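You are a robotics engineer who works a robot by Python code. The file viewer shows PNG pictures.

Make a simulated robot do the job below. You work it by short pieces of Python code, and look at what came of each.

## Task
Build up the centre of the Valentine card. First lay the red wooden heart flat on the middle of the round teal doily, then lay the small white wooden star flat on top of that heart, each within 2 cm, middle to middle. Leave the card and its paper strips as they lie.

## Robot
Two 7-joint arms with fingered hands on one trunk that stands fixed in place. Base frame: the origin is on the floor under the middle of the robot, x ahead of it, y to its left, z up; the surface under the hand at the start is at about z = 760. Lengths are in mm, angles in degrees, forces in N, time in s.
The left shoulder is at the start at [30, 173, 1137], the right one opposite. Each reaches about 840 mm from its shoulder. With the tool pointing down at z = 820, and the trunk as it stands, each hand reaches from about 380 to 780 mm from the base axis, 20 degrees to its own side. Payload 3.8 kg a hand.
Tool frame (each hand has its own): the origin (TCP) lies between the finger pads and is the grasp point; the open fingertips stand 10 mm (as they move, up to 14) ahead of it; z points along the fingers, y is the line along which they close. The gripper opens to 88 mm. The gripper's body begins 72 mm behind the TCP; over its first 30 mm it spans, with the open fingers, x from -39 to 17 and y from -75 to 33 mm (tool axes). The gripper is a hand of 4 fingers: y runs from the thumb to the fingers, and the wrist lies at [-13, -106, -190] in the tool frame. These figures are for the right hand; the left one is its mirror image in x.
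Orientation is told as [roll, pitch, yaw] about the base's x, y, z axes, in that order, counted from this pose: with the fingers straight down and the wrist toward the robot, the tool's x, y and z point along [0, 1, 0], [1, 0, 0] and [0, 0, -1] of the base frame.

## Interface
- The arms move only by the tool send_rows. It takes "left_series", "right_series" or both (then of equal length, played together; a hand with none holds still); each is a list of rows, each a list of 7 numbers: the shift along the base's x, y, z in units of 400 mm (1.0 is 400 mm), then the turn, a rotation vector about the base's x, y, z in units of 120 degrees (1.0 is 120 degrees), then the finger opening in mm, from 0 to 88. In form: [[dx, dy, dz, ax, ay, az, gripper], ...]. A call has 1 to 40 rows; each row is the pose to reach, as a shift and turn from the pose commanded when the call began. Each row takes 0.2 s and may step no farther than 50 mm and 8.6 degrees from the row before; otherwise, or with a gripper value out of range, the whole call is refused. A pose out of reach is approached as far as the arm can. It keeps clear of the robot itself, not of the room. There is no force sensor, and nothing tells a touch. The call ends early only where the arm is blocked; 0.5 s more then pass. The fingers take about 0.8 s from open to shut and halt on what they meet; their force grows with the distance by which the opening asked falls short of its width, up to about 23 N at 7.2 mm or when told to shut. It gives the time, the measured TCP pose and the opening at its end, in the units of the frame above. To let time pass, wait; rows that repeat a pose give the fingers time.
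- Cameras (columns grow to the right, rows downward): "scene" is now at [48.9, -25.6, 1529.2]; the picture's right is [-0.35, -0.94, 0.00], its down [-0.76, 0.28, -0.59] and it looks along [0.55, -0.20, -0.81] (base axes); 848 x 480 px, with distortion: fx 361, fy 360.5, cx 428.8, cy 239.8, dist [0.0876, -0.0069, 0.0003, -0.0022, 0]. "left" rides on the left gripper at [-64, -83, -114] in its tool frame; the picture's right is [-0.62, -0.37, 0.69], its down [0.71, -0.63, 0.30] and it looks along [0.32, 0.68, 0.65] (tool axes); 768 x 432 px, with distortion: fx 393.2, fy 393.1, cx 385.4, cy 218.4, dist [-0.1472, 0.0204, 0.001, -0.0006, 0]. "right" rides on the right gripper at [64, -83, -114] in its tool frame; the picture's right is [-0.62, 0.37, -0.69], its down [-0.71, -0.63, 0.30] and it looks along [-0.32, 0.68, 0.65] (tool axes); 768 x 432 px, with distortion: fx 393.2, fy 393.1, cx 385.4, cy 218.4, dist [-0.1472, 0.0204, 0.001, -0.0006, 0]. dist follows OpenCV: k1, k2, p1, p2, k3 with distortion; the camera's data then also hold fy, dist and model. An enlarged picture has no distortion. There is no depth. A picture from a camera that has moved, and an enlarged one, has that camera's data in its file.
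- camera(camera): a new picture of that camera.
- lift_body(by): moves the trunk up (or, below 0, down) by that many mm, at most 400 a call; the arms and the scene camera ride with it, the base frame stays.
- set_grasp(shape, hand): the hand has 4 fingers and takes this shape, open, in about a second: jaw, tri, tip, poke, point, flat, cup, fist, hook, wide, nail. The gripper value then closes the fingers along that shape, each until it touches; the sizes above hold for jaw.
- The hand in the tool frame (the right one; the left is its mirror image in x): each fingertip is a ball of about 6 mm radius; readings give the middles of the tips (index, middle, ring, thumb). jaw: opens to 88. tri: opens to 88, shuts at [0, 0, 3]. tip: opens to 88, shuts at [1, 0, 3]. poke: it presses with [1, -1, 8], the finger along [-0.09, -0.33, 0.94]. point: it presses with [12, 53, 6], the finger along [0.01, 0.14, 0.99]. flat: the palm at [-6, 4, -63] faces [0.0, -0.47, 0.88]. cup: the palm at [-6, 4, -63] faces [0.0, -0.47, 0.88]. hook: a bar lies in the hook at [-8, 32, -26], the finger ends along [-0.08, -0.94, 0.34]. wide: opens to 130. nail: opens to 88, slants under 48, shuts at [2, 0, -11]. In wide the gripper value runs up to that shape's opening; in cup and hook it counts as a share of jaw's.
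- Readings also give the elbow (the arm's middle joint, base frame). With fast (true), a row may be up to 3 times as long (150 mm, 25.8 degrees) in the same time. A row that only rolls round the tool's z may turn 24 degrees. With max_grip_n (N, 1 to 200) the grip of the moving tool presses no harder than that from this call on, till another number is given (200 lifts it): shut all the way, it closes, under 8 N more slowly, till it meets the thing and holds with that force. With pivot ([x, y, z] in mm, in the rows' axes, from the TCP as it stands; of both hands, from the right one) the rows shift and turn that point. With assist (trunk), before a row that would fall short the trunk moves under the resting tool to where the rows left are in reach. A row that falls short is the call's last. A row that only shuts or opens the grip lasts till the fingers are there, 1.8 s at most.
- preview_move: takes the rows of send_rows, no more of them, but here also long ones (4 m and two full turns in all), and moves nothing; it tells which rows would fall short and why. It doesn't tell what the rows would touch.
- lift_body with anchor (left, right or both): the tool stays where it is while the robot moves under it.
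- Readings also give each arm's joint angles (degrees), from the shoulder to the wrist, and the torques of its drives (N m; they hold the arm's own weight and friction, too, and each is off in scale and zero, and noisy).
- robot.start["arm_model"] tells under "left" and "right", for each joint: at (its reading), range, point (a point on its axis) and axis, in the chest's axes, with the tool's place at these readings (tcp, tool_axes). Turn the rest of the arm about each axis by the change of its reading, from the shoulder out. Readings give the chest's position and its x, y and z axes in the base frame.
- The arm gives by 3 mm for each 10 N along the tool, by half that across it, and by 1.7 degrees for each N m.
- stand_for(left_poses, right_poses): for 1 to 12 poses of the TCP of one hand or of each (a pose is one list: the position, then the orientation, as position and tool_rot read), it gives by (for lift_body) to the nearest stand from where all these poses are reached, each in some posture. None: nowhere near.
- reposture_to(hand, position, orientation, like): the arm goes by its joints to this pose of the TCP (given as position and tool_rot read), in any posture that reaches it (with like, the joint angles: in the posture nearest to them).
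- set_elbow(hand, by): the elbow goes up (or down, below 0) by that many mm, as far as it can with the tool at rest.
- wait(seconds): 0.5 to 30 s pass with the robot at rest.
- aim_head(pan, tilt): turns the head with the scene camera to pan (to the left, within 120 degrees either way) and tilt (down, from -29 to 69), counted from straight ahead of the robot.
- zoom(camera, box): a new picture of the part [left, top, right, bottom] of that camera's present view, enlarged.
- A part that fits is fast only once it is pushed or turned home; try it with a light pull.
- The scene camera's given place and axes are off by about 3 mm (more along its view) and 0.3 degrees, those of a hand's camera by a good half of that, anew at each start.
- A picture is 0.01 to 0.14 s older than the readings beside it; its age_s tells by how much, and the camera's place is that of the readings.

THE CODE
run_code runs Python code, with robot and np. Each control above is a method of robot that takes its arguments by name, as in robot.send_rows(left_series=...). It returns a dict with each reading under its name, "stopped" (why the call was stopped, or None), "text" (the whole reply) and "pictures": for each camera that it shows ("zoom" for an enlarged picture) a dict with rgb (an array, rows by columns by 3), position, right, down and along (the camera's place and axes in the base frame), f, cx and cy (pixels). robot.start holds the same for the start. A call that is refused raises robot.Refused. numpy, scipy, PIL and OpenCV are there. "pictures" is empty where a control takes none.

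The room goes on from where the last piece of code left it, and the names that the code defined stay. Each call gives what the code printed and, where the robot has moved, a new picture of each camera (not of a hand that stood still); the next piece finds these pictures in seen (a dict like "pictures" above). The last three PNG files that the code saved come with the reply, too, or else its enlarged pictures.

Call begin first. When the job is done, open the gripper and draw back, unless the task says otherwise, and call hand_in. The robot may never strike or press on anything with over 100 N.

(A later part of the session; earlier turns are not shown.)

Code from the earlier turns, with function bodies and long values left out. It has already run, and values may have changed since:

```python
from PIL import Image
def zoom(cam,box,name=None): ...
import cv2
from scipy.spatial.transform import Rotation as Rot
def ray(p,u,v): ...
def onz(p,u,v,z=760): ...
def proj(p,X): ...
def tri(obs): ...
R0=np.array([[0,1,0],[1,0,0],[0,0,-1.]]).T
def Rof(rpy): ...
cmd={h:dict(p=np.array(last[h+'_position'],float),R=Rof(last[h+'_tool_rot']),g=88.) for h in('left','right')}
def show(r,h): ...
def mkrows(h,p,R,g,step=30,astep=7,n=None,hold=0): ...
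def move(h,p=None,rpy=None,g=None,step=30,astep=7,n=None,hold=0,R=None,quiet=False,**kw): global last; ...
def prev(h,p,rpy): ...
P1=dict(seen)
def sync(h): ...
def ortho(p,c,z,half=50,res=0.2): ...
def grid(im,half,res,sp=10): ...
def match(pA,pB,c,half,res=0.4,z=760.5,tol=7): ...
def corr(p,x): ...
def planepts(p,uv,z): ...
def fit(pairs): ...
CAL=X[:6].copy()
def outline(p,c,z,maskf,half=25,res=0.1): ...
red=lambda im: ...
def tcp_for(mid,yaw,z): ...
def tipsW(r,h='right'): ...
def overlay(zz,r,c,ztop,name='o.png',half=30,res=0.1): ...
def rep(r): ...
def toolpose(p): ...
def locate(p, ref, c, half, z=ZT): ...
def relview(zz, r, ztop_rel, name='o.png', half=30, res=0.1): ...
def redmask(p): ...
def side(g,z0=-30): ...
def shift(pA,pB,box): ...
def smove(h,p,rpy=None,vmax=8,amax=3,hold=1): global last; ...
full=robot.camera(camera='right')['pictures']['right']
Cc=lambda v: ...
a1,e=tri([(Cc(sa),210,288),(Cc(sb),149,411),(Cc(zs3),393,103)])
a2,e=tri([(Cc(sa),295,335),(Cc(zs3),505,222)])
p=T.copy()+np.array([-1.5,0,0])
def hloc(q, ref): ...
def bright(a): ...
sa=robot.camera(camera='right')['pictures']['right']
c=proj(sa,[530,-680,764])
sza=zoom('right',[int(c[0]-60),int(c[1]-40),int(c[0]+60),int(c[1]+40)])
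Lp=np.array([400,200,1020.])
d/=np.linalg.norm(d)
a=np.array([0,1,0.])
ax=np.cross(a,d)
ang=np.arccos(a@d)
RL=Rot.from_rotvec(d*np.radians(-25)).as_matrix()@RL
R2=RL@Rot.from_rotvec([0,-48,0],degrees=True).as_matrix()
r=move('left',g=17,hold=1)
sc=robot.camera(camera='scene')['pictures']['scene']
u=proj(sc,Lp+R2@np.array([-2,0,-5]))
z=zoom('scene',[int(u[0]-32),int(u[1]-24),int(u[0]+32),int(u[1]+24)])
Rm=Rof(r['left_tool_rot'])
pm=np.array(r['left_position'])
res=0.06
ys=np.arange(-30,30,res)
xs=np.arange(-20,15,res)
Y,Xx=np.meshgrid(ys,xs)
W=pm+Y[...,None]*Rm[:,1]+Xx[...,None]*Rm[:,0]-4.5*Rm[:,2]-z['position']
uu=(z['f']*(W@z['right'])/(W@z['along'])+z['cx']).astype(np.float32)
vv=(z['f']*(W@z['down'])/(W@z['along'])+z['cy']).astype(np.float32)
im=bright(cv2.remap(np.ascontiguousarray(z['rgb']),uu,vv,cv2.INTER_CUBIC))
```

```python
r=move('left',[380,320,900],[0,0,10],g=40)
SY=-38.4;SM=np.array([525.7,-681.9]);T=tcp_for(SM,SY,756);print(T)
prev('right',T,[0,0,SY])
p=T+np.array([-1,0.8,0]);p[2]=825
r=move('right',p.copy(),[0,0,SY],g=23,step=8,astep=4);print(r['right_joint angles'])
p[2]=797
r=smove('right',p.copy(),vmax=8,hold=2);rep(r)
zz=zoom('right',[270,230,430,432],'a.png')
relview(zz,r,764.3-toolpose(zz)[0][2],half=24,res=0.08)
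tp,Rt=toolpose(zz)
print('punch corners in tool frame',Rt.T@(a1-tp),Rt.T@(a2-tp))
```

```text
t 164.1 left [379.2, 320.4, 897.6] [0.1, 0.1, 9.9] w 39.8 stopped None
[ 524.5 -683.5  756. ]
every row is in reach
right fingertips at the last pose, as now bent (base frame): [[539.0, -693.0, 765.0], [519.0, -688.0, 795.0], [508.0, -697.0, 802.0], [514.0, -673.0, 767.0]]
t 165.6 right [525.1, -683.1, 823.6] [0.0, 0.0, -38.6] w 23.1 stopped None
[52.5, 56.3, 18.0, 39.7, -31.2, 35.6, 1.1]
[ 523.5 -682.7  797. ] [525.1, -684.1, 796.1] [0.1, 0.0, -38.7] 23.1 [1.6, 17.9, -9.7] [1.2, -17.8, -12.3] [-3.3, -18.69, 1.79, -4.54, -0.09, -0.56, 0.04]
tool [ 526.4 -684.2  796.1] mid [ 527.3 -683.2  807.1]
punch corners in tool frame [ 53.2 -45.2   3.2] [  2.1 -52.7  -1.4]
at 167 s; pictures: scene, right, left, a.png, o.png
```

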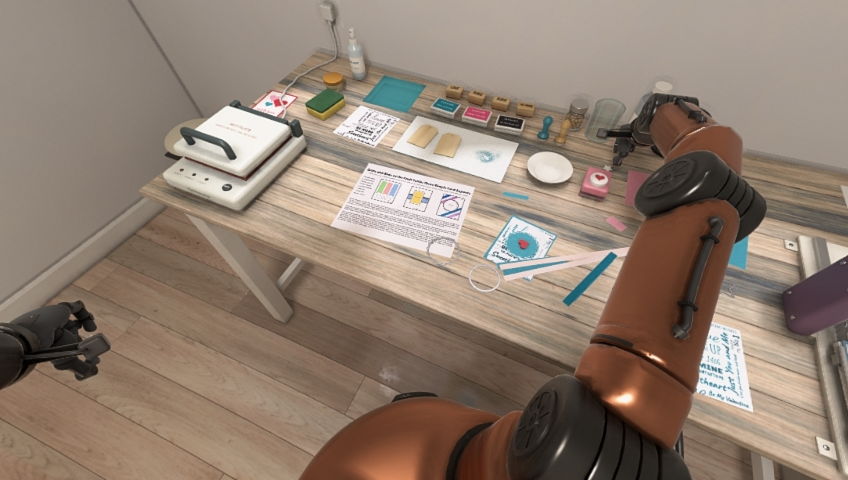

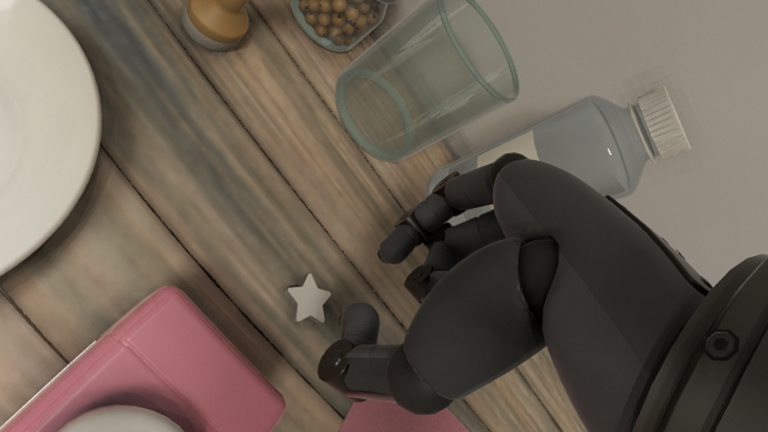

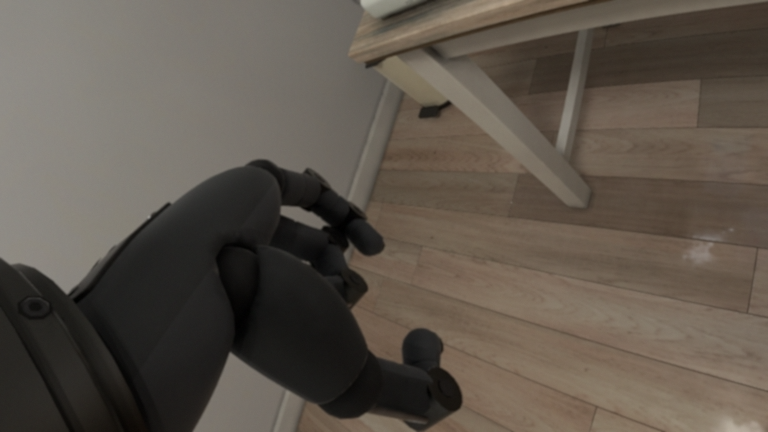

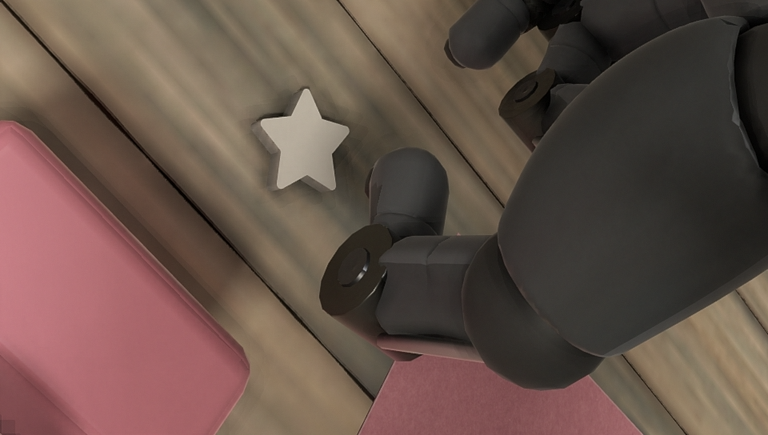

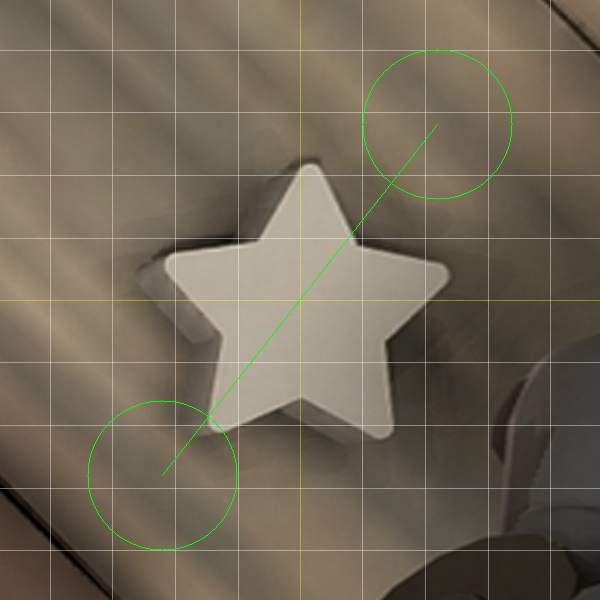

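```python
p[:2]+=np.array([-1.2,-0.7]);p[2]=778
r=smove('right',p.copy(),vmax=5);rep(r)
za=zoom('right',[200,230,430,432],'b.png')
p[2]=764
r=smove('right',p.copy(),vmax=4,hold=2);rep(r)
za=zoom('right',[200,230,430,432],'b.png')
zz=zoom('right',[290,210,450,370])
relview(zz,r,764.3-toolpose(zz)[0][2],half=24,res=0.08)
```

```text
[ 522.3 -683.4  778. ] [522.6, -685.2, 777.9] [0.0, 0.0, -38.7] 23.1 [1.6, 17.9, -9.7] [1.2, -17.8, -12.3] [-2.77, -18.08, 1.62, -4.61, -0.08, -0.61, 0.11]
[ 522.3 -683.4  764. ] [524.0, -684.7, 763.0] [0.1, 0.0, -38.7] 23.1 [1.6, 17.9, -9.7] [1.2, -17.8, -12.3] [-3.49, -18.41, 1.7, -4.83, -0.05, -0.56, 0.08]
tool [ 525.1 -684.3  762.4] mid [ 526.  -683.3  773.4]
at 170 s; pictures: scene, right, b.png, o.png
```

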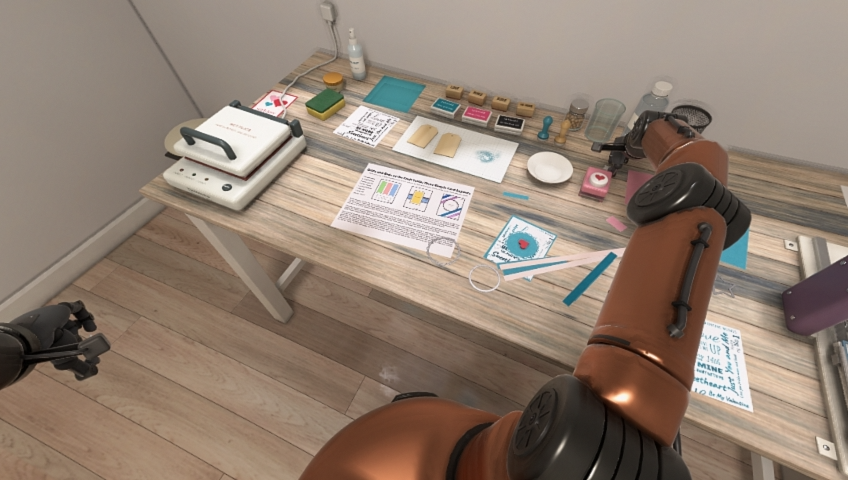

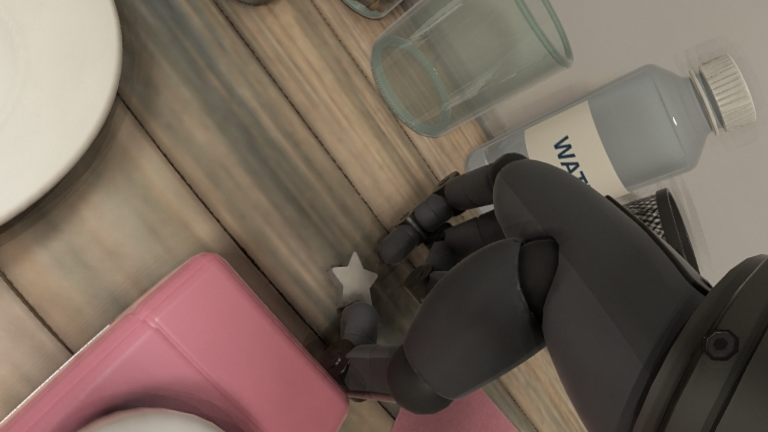

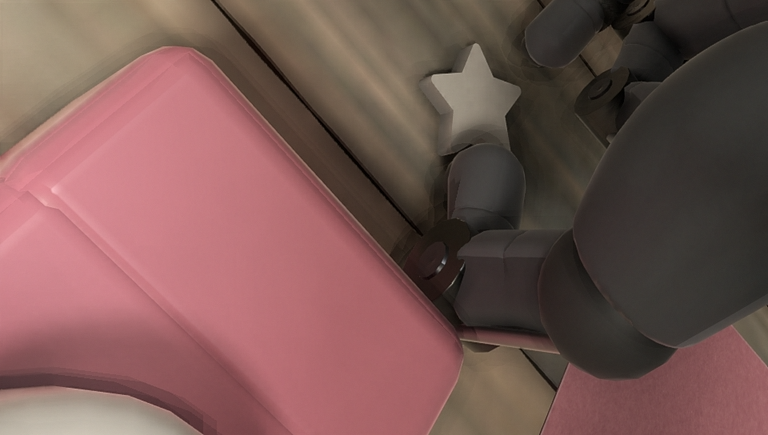

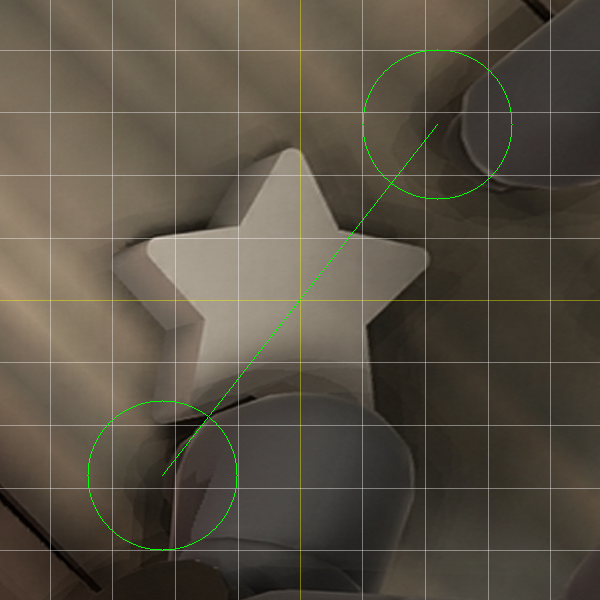

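```python
p[:2]+=np.array([-0.2,1.0])
for z in [761,759.3,758.5,757.8,757.2]:
    p[2]=z
    r=move('right',p.copy(),hold=2,quiet=True);rep(r)
    zz=zoom('right',[290,210,450,370],'a.png');tp=toolpose(zz)[0]
    zavg=(tp[2]+r['right_position'][2])/2;print(tp,zavg)
    if zavg<757.3: break
relview(zz,r,764.3-zavg+0.25,half=24,res=0.08)
```

```text
[ 522.1 -682.4  761. ] [522.1, -683.9, 760.2] [0.0, -0.1, -38.7] 23.1 [1.6, 17.9, -9.7] [1.2, -17.8, -12.3] [-2.97, -17.63, 2.04, -4.66, -0.04, -0.53, 0.03]
[ 524.3 -683.2  760.2] 760.1792242695
[ 522.1 -682.4  759.3] [522.9, -683.2, 757.4] [0.0, 0.0, -38.7] 23.1 [1.6, 17.9, -9.7] [1.2, -17.8, -12.3] [-3.4, -18.17, 1.42, -4.69, -0.08, -0.56, 0.06]
[ 524.9 -682.2  757.7] 757.5518364825
[ 522.1 -682.4  758.5] [521.5, -683.5, 758.5] [0.0, 0.0, -38.7] 23.1 [1.6, 17.9, -9.7] [1.2, -17.8, -12.3] [-3.19, -17.83, 1.83, -4.78, -0.09, -0.53, 0.05]
[ 521.9 -682.6  757.5] 758.0053724449999
[ 522.1 -682.4  757.8] [522.0, -684.1, 756.4] [0.1, 0.0, -38.7] 23.1 [1.6, 17.9, -9.7] [1.2, -17.8, -12.3] [-3.03, -18.29, 1.68, -4.46, -0.05, -0.56, 0.05]
[ 524.3 -683.8  756.3] 756.359013121
tool [ 524.3 -683.8  756.3] mid [ 525.2 -682.7  767.3]
at 173 s; pictures: scene, right, a.png, o.png
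```

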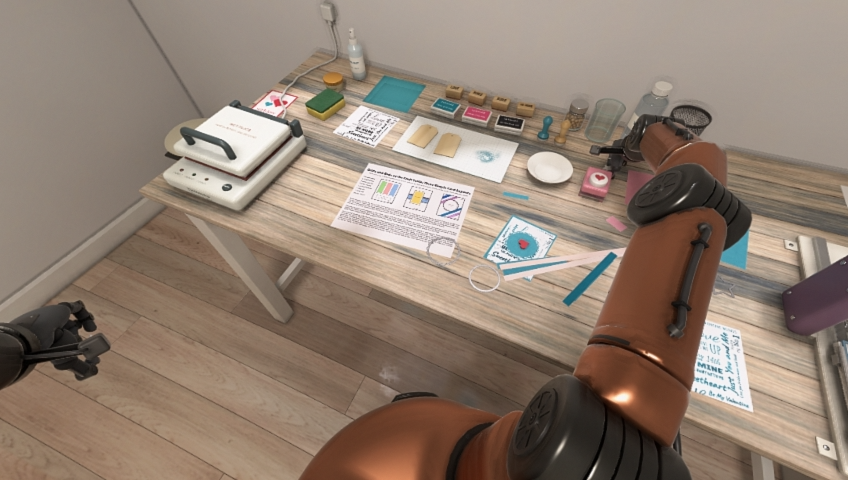

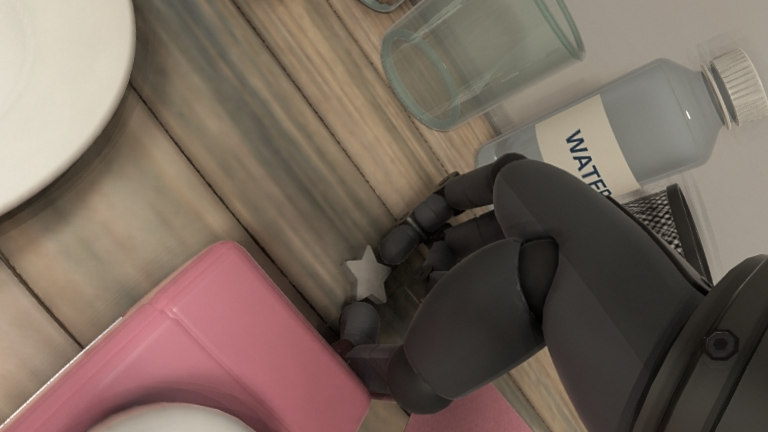

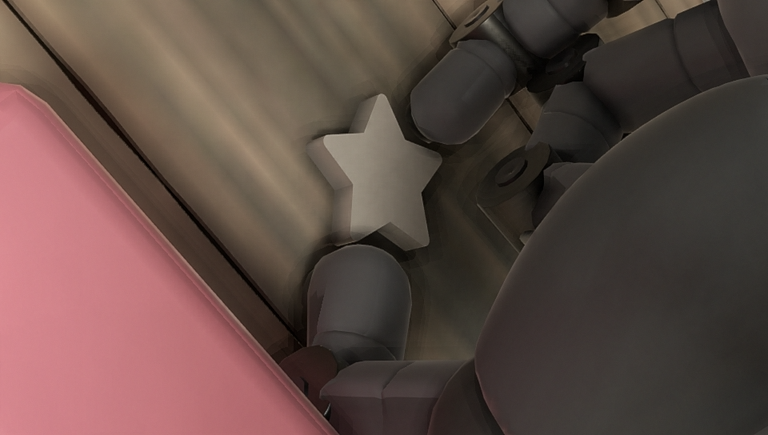

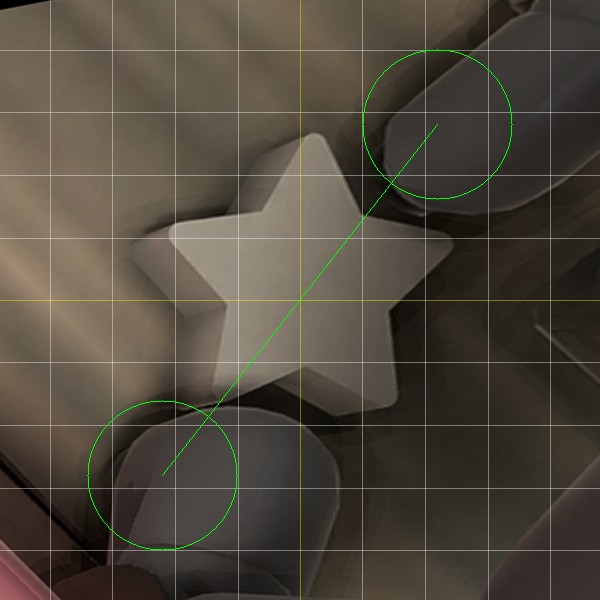

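```python
ims=[zz['rgb'][:,240:560]]
r=move('right',g=0,hold=3,quiet=True,max_grip_n=2.5);rep(r)
q=zoom('right',[290,210,450,370]);ims.append(q['rgb'][:,240:560])
r=robot.wait(seconds=1.0);rep(r)
q2=zoom('right',[290,210,450,370]);ims.append(q2['rgb'][:,240:560])
Image.fromarray(bright(np.hstack(ims))).save('a.png')
```

```text
[ 522.1 -682.4  757.8] [521.5, -682.8, 757.8] [0.1, -0.1, -38.7] 15.3 [1.5, 12.9, -10.3] [3.0, -15.2, -11.2] [-2.95, -17.15, 1.46, -4.17, -0.03, -0.39, 0.04]
[ 522.1 -682.4  757.8] [521.5, -682.8, 757.8] [0.1, -0.1, -38.7] 15.2 [1.5, 12.9, -10.3] [3.0, -15.2, -11.2] [-2.98, -16.51, 1.62, -4.03, -0.07, -0.39, 0.04]
at 176 s; pictures: scene, right, a.png
```

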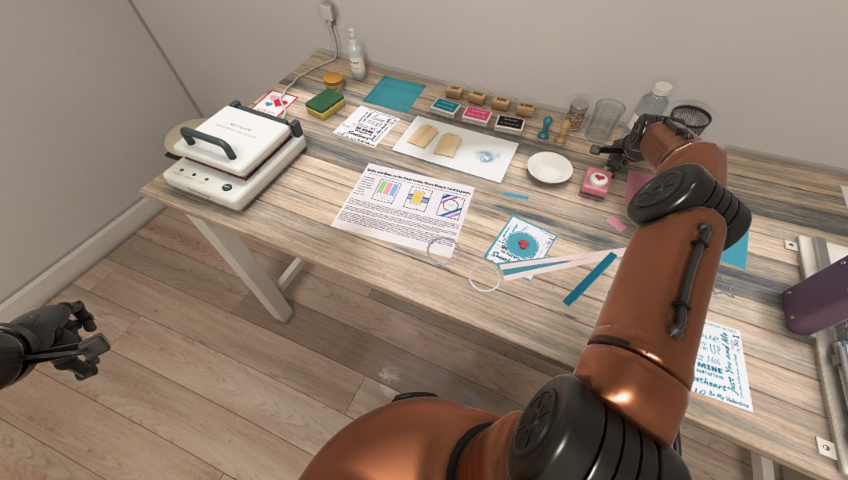

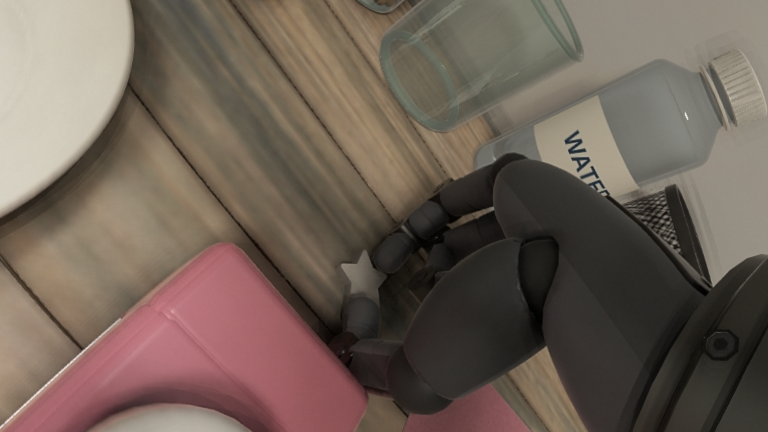

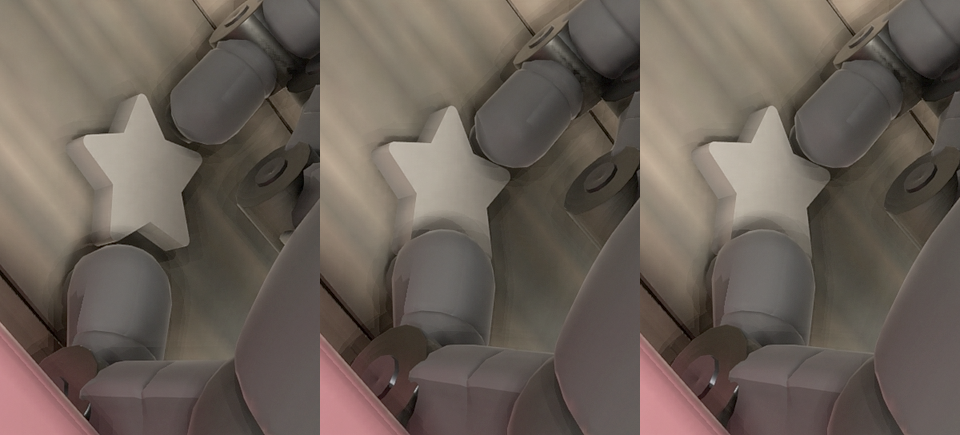

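```python
ims=[q2['rgb'][:,240:560]]
for z in [760.5,763.5,767]:
    p[2]=z
    r=move('right',p.copy(),step=1.5,hold=1,quiet=True);rep(r)
    q=zoom('right',[290,210,450,370]);ims.append(q['rgb'][:,240:560])
    if r['right_gripper_width']<12: break
Image.fromarray(bright(np.hstack(ims))).save('a.png')
relview(q,r,6.5,half=24,res=0.08)
```

```text
[ 522.1 -682.4  760.5] [522.2, -682.8, 760.3] [0.0, 0.0, -38.7] 14.8 [1.5, 12.9, -10.3] [3.0, -15.2, -11.2] [-3.42, -17.94, 1.69, -4.41, -0.02, -0.51, 0.04]
[ 522.1 -682.4  763.5] [523.5, -683.5, 763.2] [0.0, 0.0, -38.7] 14.8 [1.5, 12.9, -10.3] [3.0, -15.2, -11.2] [-3.11, -18.15, 1.75, -5.02, -0.05, -0.53, 0.06]
[ 522.1 -682.4  767. ] [522.6, -682.3, 765.4] [0.0, 0.0, -38.7] 14.8 [1.5, 12.9, -10.3] [3.0, -15.2, -11.2] [-3.36, -17.5, 1.92, -4.83, 0.0, -0.47, 0.04]
tool [ 525.4 -681.8  765.2] mid [ 525.9 -679.3  775.9]
at 178 s; pictures: scene, right, a.png, o.png
```

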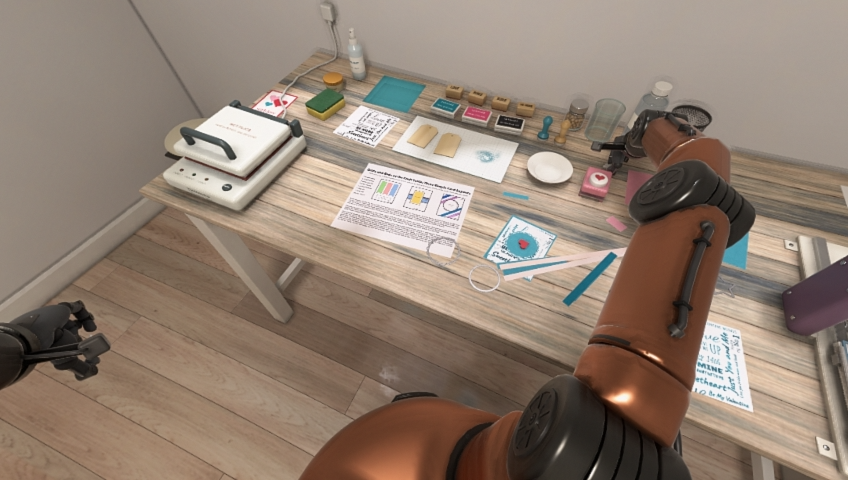

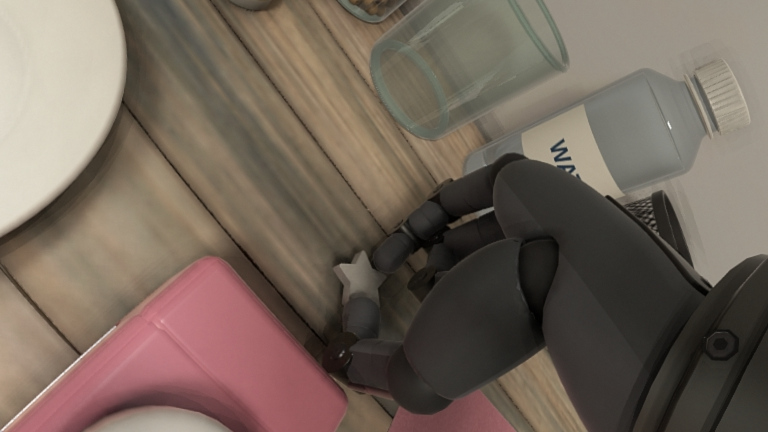

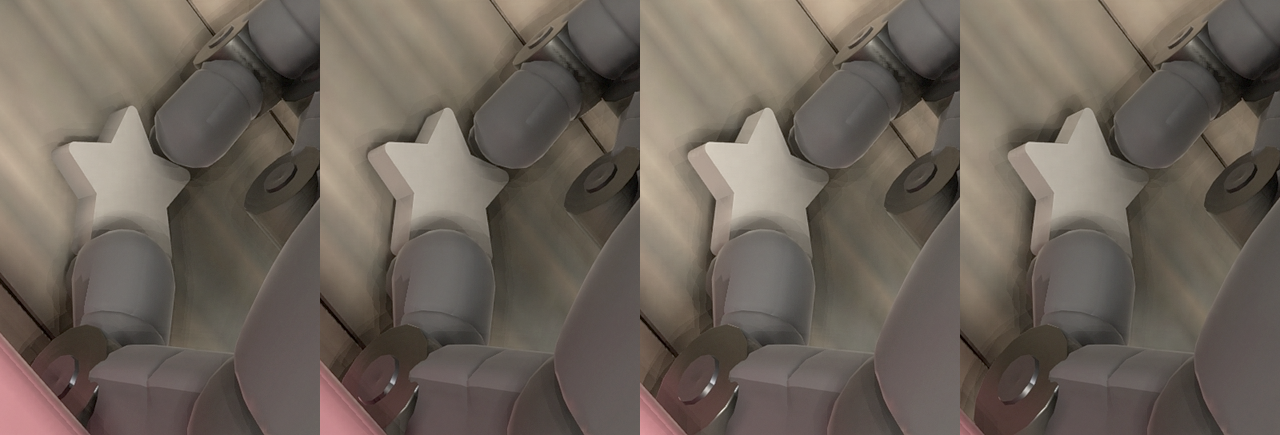

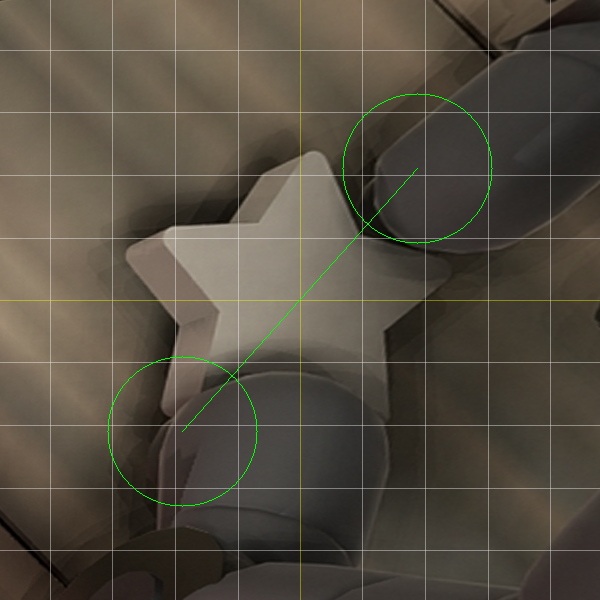

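```python
Rs=cmd['right']['R'];HC=np.array([396.,-373.5])
W=[np.array([494.6,-717.0,769]),np.array([450,-675,769.]),np.array([400,-628,769.]),np.array([362,-570,770.]),np.array([378,-470,771.])]
Wend=np.array([*HC,772])-Rs@np.array([2.6,-0.4,0])
c0=cmd['right']['p'];rows=[];prevp=c0
for w in W+[Wend,Wend-np.array([0,0,10])]:
    n=int(np.ceil(np.linalg.norm(w-prevp)/25))
    for i in range(1,n+1): rows.append([float(x) for x in (prevp+(w-prevp)*i/n-c0)/400]+[0,0,0,0])
    prevp=w
txt=robot.preview_move(right_series=rows)['text'];print(len(rows),txt)
if txt.startswith('every'):
    ims=[]
    for w in W[:3]:
        qprev=q
        r=smove('right',w,vmax=7);rep(r)
        q=zoom('right',[290,210,450,370]);ims.append(q['rgb'][:,240:560])
        print(r['right_joint angles'])
        if r['right_gripper_width']<13: break
    Image.fromarray(bright(np.hstack(ims))).save('a.png')
```

```text
21 every row is in reach
right fingertips at the last pose, as now bent (base frame): [[407.0, -383.0, 771.0], [389.0, -380.0, 804.0], [378.0, -389.0, 811.0], [385.0, -366.0, 772.0]]
[ 494.6 -717.   769. ] [495.4, -718.6, 766.9] [0.1, 0.0, -38.7] 14.7 [1.5, 12.9, -10.3] [3.0, -15.2, -11.2] [-2.73, -17.77, 1.85, -4.39, 0.02, -0.43, 0.05]
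[57.1, 65.3, 21.5, 29.9, -28.3, 35.5, -8.5]
[ 450. -675.  769.] [450.2, -676.3, 768.6] [0.0, -0.1, -38.7] 14.7 [1.5, 12.9, -10.3] [3.0, -15.2, -11.2] [-2.36, -16.04, 2.16, -4.79, -0.03, -0.42, 0.01]
[60.5, 47.8, 14.0, 66.6, -30.0, 16.3, 2.4]
[ 400. -628.  769.] [401.4, -629.2, 769.0] [0.1, 0.0, -38.7] 14.7 [1.5, 12.9, -10.3] [1.9, -15.2, -11.9] [-1.97, -15.13, 1.47, -3.71, -0.05, -0.56, 0.05]
[58.1, 36.7, 5.2, 89.6, -30.0, 2.6, 7.3]
at 187 s; pictures: scene, right, a.png
```

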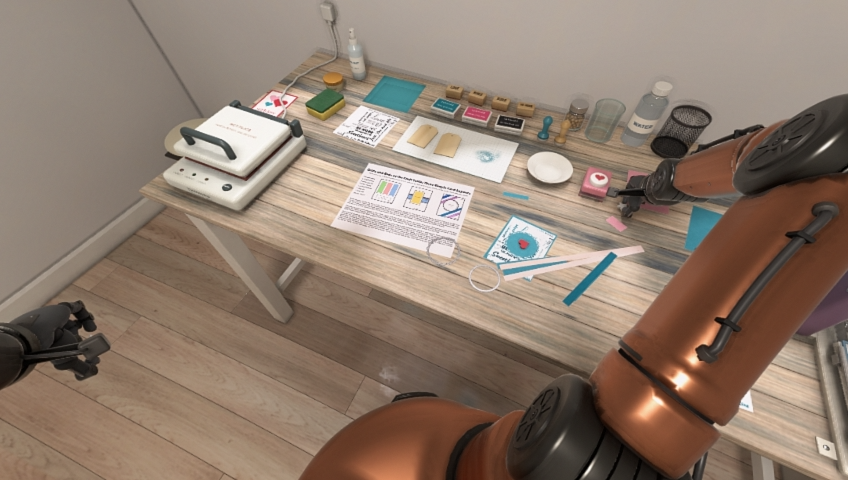

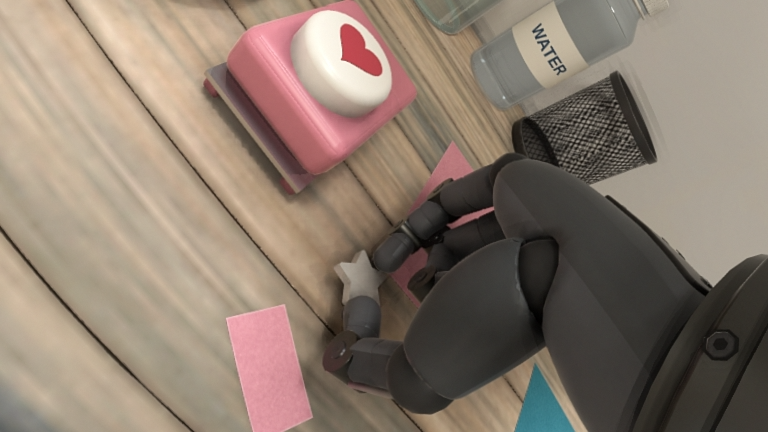

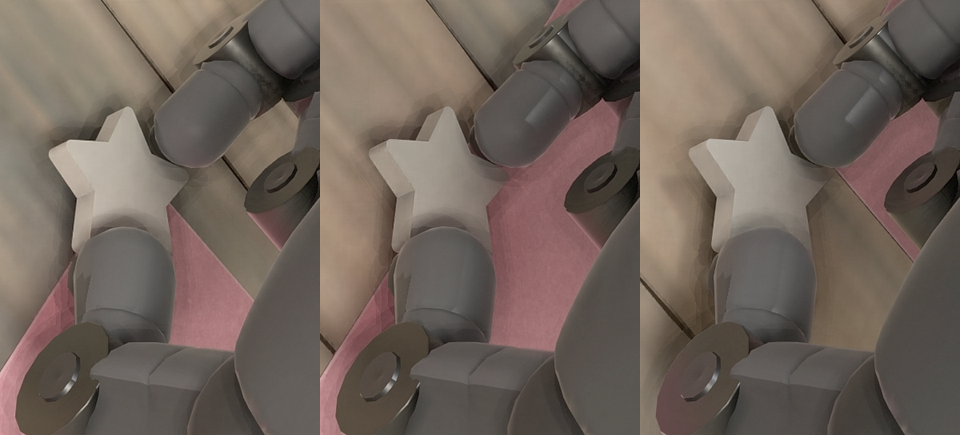

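```python
ims=[]
for w in W[3:]+[Wend+np.array([-8,-28,1])]:
    r=smove('right',w,vmax=7);rep(r)
    q=zoom('right',[290,210,450,370]);ims.append(q['rgb'][:,240:560])
    print(r['right_joint angles'])
    if r['right_gripper_width']<13: break
Image.fromarray(bright(np.hstack(ims))).save('a.png')
qh=zoom('right',[220,170,420,340],'b.png')
Image.fromarray(grid(ortho(corr(qh,CAL),HC,765.8,30,0.1),30,0.1,5)).save('o.png')
print(toolpose(qh)[0])
```

```text
[ 362. -570.  770.] [362.0, -571.1, 769.6] [0.0, 0.0, -38.7] 14.7 [1.5, 12.9, -10.3] [1.9, -15.2, -11.9] [-1.86, -13.16, 0.59, -3.69, -0.07, -0.47, 0.03]
[47.5, 29.0, -8.7, 108.4, -25.2, -9.8, 7.2]
[ 378. -470.  771.] [377.7, -470.2, 769.8] [0.1, -0.1, -38.7] 15.1 [4.4, 12.6, -9.4] [1.9, -14.9, -11.5] [-2.37, -10.58, -0.13, -2.54, -0.09, -0.58, 0.0]
[20.2, 28.2, -27.4, 123.7, -4.0, -20.1, -1.0]
[ 386.7 -403.8  773. ] [388.3, -404.8, 772.0] [0.0, 0.0, -38.7] 14.2 [2.0, 13.1, -10.2] [1.8, -15.5, -11.7] [-2.46, -8.88, -0.42, -2.13, -0.12, -0.47, 0.09]
[4.3, 30.0, -34.4, 131.1, 8.0, -25.0, -3.0]
[ 388.7 -404.8  772.1]
at 199 s; pictures: scene, right, a.png, b.png, o.png
```

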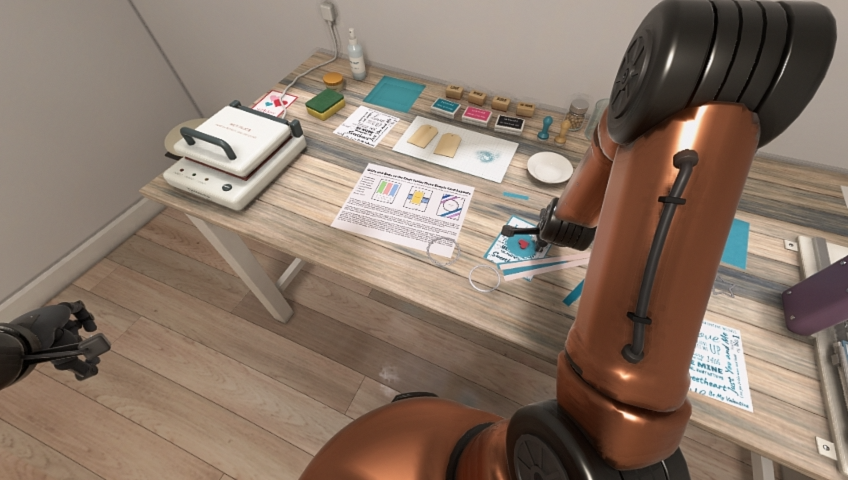

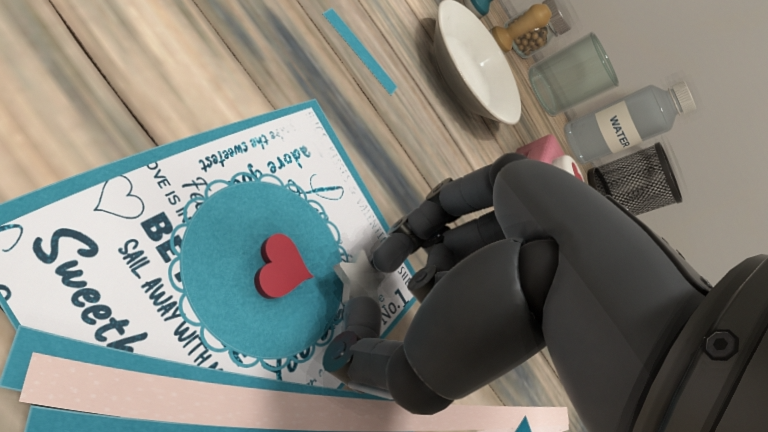

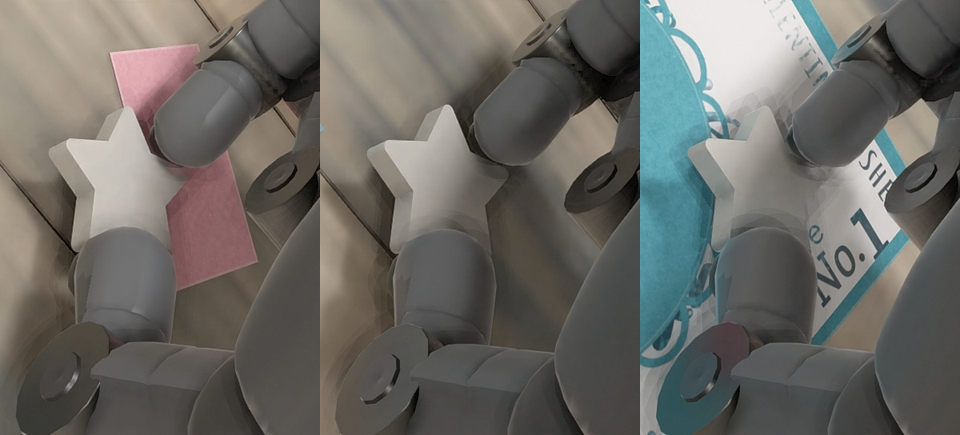

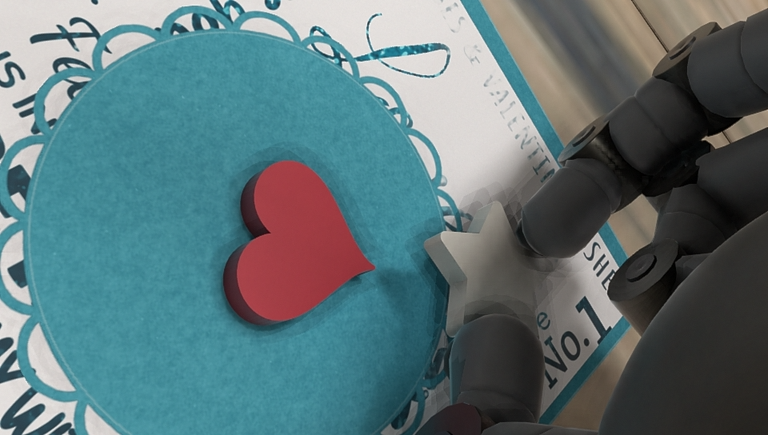

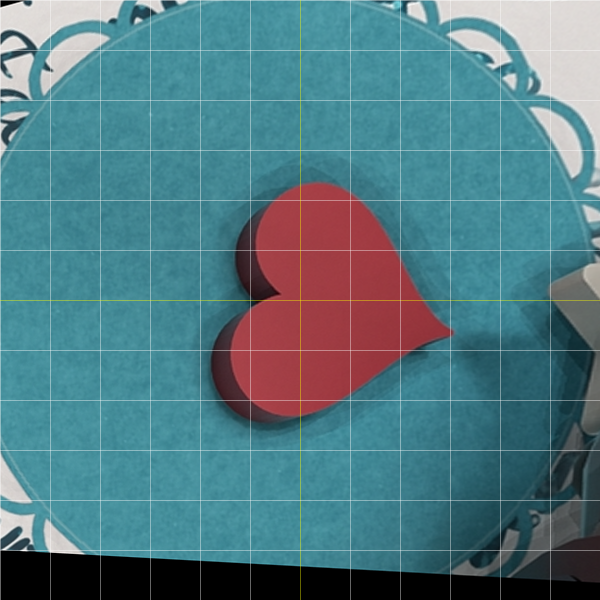

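```python
t1=tri([(corr(full,CAL),293,311),(corr(qh,CAL),375,267)]);t2=tri([(corr(full,CAL),262,312),(corr(qh,CAL),271,234)]);print(t1,t2)
p=cmd['right']['p']+np.array([5.7,26.3,0]);p[2]=772
r=smove('right',p.copy(),vmax=5);rep(r)
ims=[];pics=[]
for z in [769,767]:
    p[2]=z
    r=smove('right',p.copy(),vmax=1.5,hold=2);rep(r)
    q=zoom('right',[250,190,450,390]);pics.append(q);ims.append(q['rgb'][:,220:580])
    print(toolpose(q)[0])
Image.fromarray(bright(np.hstack(ims))).save('a.png')
tp,Rt=toolpose(q);sc_=tp+Rt@np.array([2.6,-0.4,0])
o=grid(ortho(corr(q,CAL),sc_,765.9,24,0.08),24,0.08,5)
o2=grid(ortho(corr(q,CAL),sc_,tp[2]+6.4,24,0.08),24,0.08,5)
Image.fromarray(bright(np.hstack([o,o2]))).save('o.png')
```

```text
(array([ 392.2, -385.6,  768.4]), [np.float64(1.2514990760327618), np.float64(1.251499076032902)]) (array([ 396.5, -370.5,  765.1]), [np.float64(1.334936208513725), np.float64(1.3349362085136371)])
[ 392.4 -377.5  772. ] [393.9, -378.5, 771.6] [0.0, 0.0, -38.7] 14.2 [2.0, 13.1, -10.2] [1.8, -15.5, -11.7] [-2.47, -8.46, -0.17, -2.25, -0.13, -0.54, 0.03]
[ 392.4 -377.5  769. ] [393.7, -378.9, 768.5] [0.0, 0.0, -38.7] 14.6 [2.0, 13.1, -10.2] [1.8, -15.5, -11.7] [-2.47, -8.96, -0.33, -1.96, -0.12, -0.54, 0.04]
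[ 394.1 -377.2  768. ]
[ 392.4 -377.5  767. ] [393.6, -377.8, 766.5] [0.0, 0.0, -38.7] 14.6 [2.0, 13.1, -10.2] [1.8, -15.5, -11.7] [-2.91, -9.36, -0.78, -2.02, -0.08, -0.55, 0.0]
[ 394.8 -378.1  766.6]
at 203 s; pictures: scene, right, a.png, o.png
```

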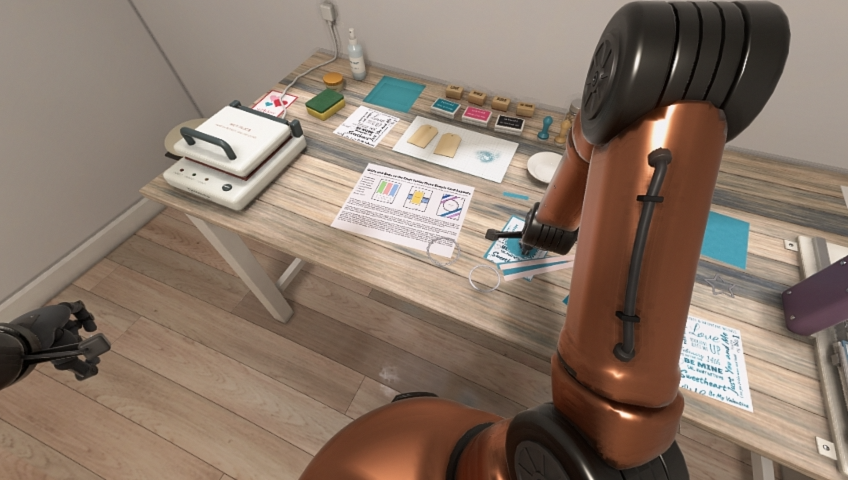

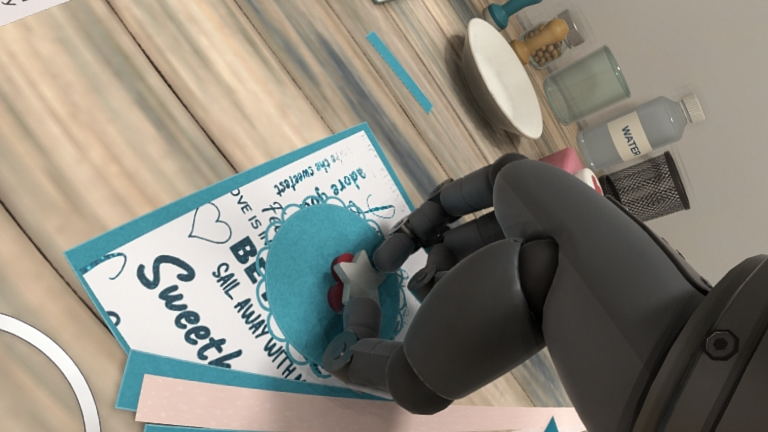

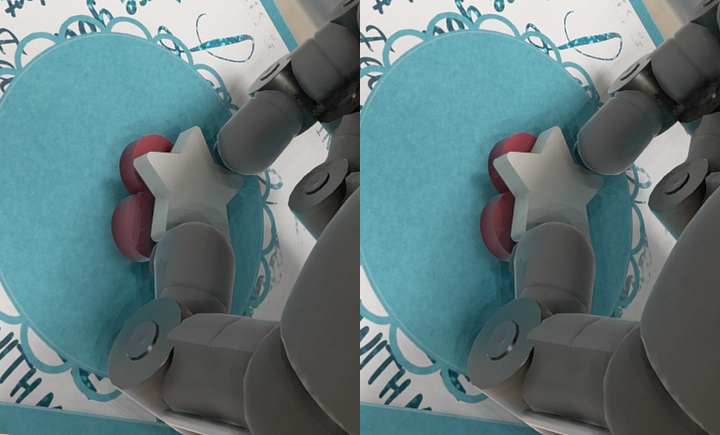

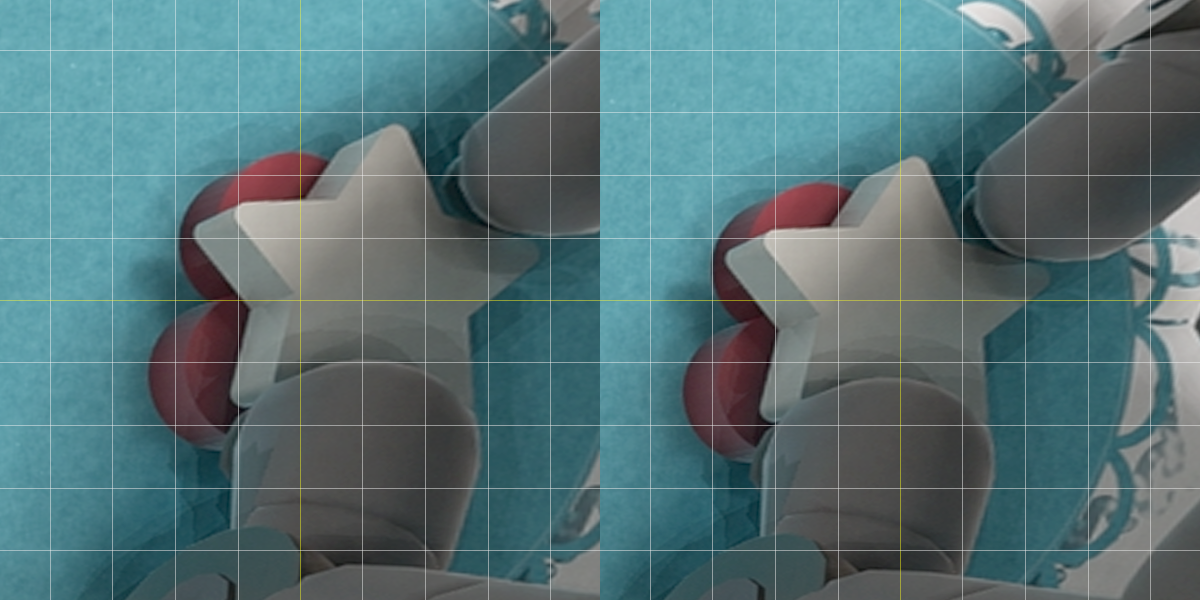

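```python
ims=[];ref=pics[-1];zprev=toolpose(ref)[0][2];cz=p[2]
for z in [765.8,765.0,764.3]:
    p[2]=z
    r=smove('right',p.copy(),vmax=1.5,hold=2);rep(r)
    q=zoom('right',[250,190,450,390]);pics.append(q);ims.append(q['rgb'][:,220:580])
    tp,_=toolpose(q);d=locate(q,ref,(385,-325),28,z=761.3)
    with np.printoptions(precision=2):print(tp+d,'star shift',shift(ref,q,(370,150,440,205)))
    if zprev-(tp+d)[2]<0.25: break
    zprev=(tp+d)[2]
Image.fromarray(bright(np.hstack(ims))).save('a.png')
qq=zoom('right',[320,235,400,325]);Image.fromarray(bright(qq['rgb'])).save('b.png')
```

```text
[ 392.4 -377.5  765.8] [393.7, -377.8, 764.9] [0.0, 0.0, -38.7] 14.6 [2.0, 13.1, -10.2] [1.8, -15.5, -11.7] [-2.68, -8.97, -0.47, -2.02, -0.09, -0.5, 0.07]
321 [-0.   1.5  0. ]
[ 395.04 -378.2   765.24] star shift (0.1, -0.0)
[ 392.4 -377.5  765. ] [392.8, -379.1, 763.5] [0.0, 0.0, -38.7] 14.6 [2.0, 13.1, -10.2] [1.8, -15.5, -11.7] [-2.55, -9.09, -0.39, -2.14, -0.06, -0.51, 0.06]
300 [0.2 0.6 0. ]
[ 395.14 -378.17  763.73] star shift (0.2, -0.0)
[ 392.4 -377.5  764.3] [392.8, -379.0, 763.5] [0.0, 0.0, -38.7] 14.6 [2.0, 13.1, -10.2] [1.8, -15.5, -11.7] [-2.66, -8.95, -0.27, -2.07, -0.05, -0.54, 0.01]
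322 [0.2 0.7 0. ]
[ 395.15 -378.12  763.73] star shift (0.2, -0.0)
at 206 s; pictures: scene, a.png, b.png
```

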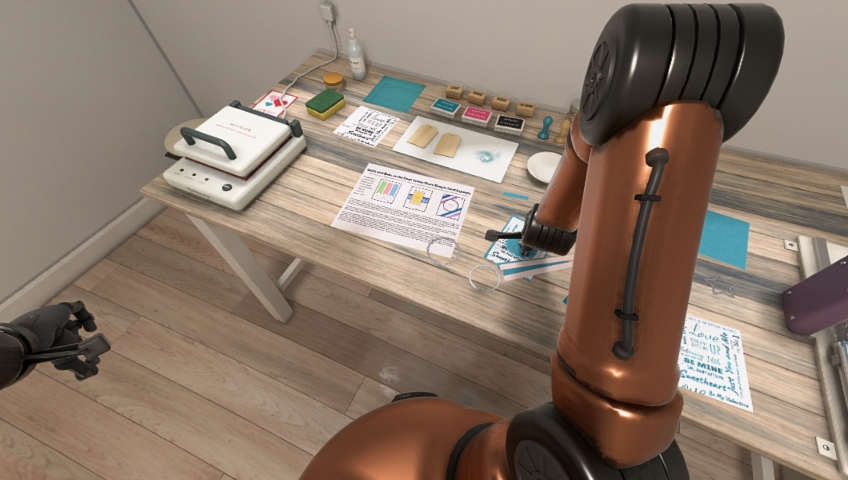

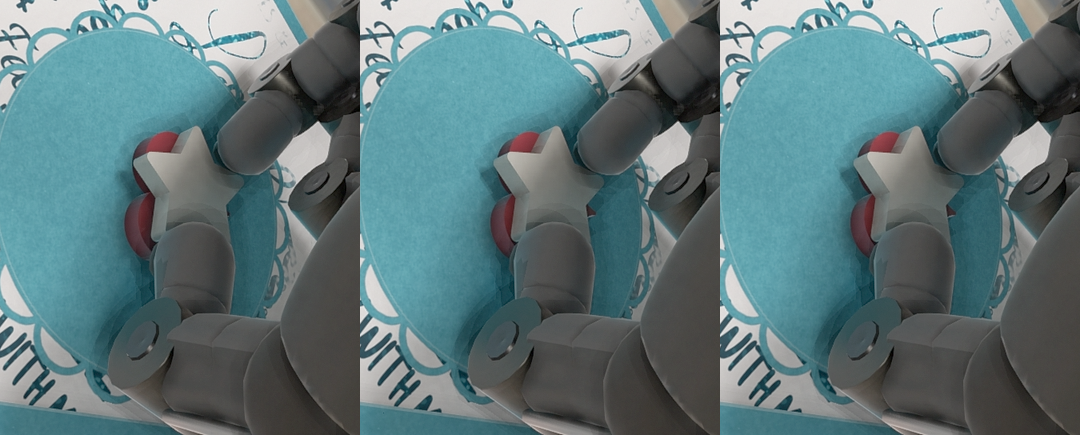

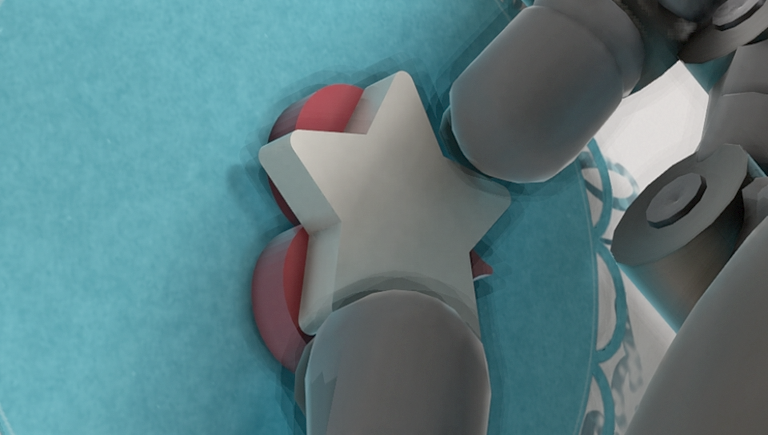

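```python
r=move('right',g=21,hold=1,quiet=True);rep(r)
qa=zoom('right',[250,190,450,390])
r=move('right',g=32,hold=1,quiet=True);rep(r)
qb=zoom('right',[250,190,450,390])
Image.fromarray(bright(np.hstack([qa['rgb'][:,220:580],qb['rgb'][:,220:580]]))).save('a.png')
p[2]=780;r=smove('right',p.copy(),vmax=4)
p[2]=830;r=smove('right',p.copy(),vmax=15)
full2=robot.camera(camera='right')['pictures']['right']
c=proj(full2,[*HC,765])
qf=zoom('right',[int(c[0]-90),int(c[1]-75),int(c[0]+90),int(c[1]+75)],'b.png')
qs=zoom('right',[int(c[0]-40),int(c[1]-30),int(c[0]+40),int(c[1]+30)],'c.png')
```

```text
[ 392.4 -377.5  764.3] [392.8, -379.1, 763.5] [0.0, 0.0, -38.7] 21.2 [1.7, 17.3, -10.2] [2.1, -17.0, -12.0] [-2.68, -8.57, -0.52, -2.19, -0.06, -0.53, 0.05]
[ 392.4 -377.5  764.3] [392.8, -379.1, 763.5] [0.0, 0.0, -38.7] 31.4 [0.8, 22.4, -10.2] [1.3, -22.6, -11.8] [-2.72, -8.82, -0.45, -1.7, -0.08, -0.49, 0.06]
at 212 s; pictures: scene, right, a.png, b.png, c.png
```

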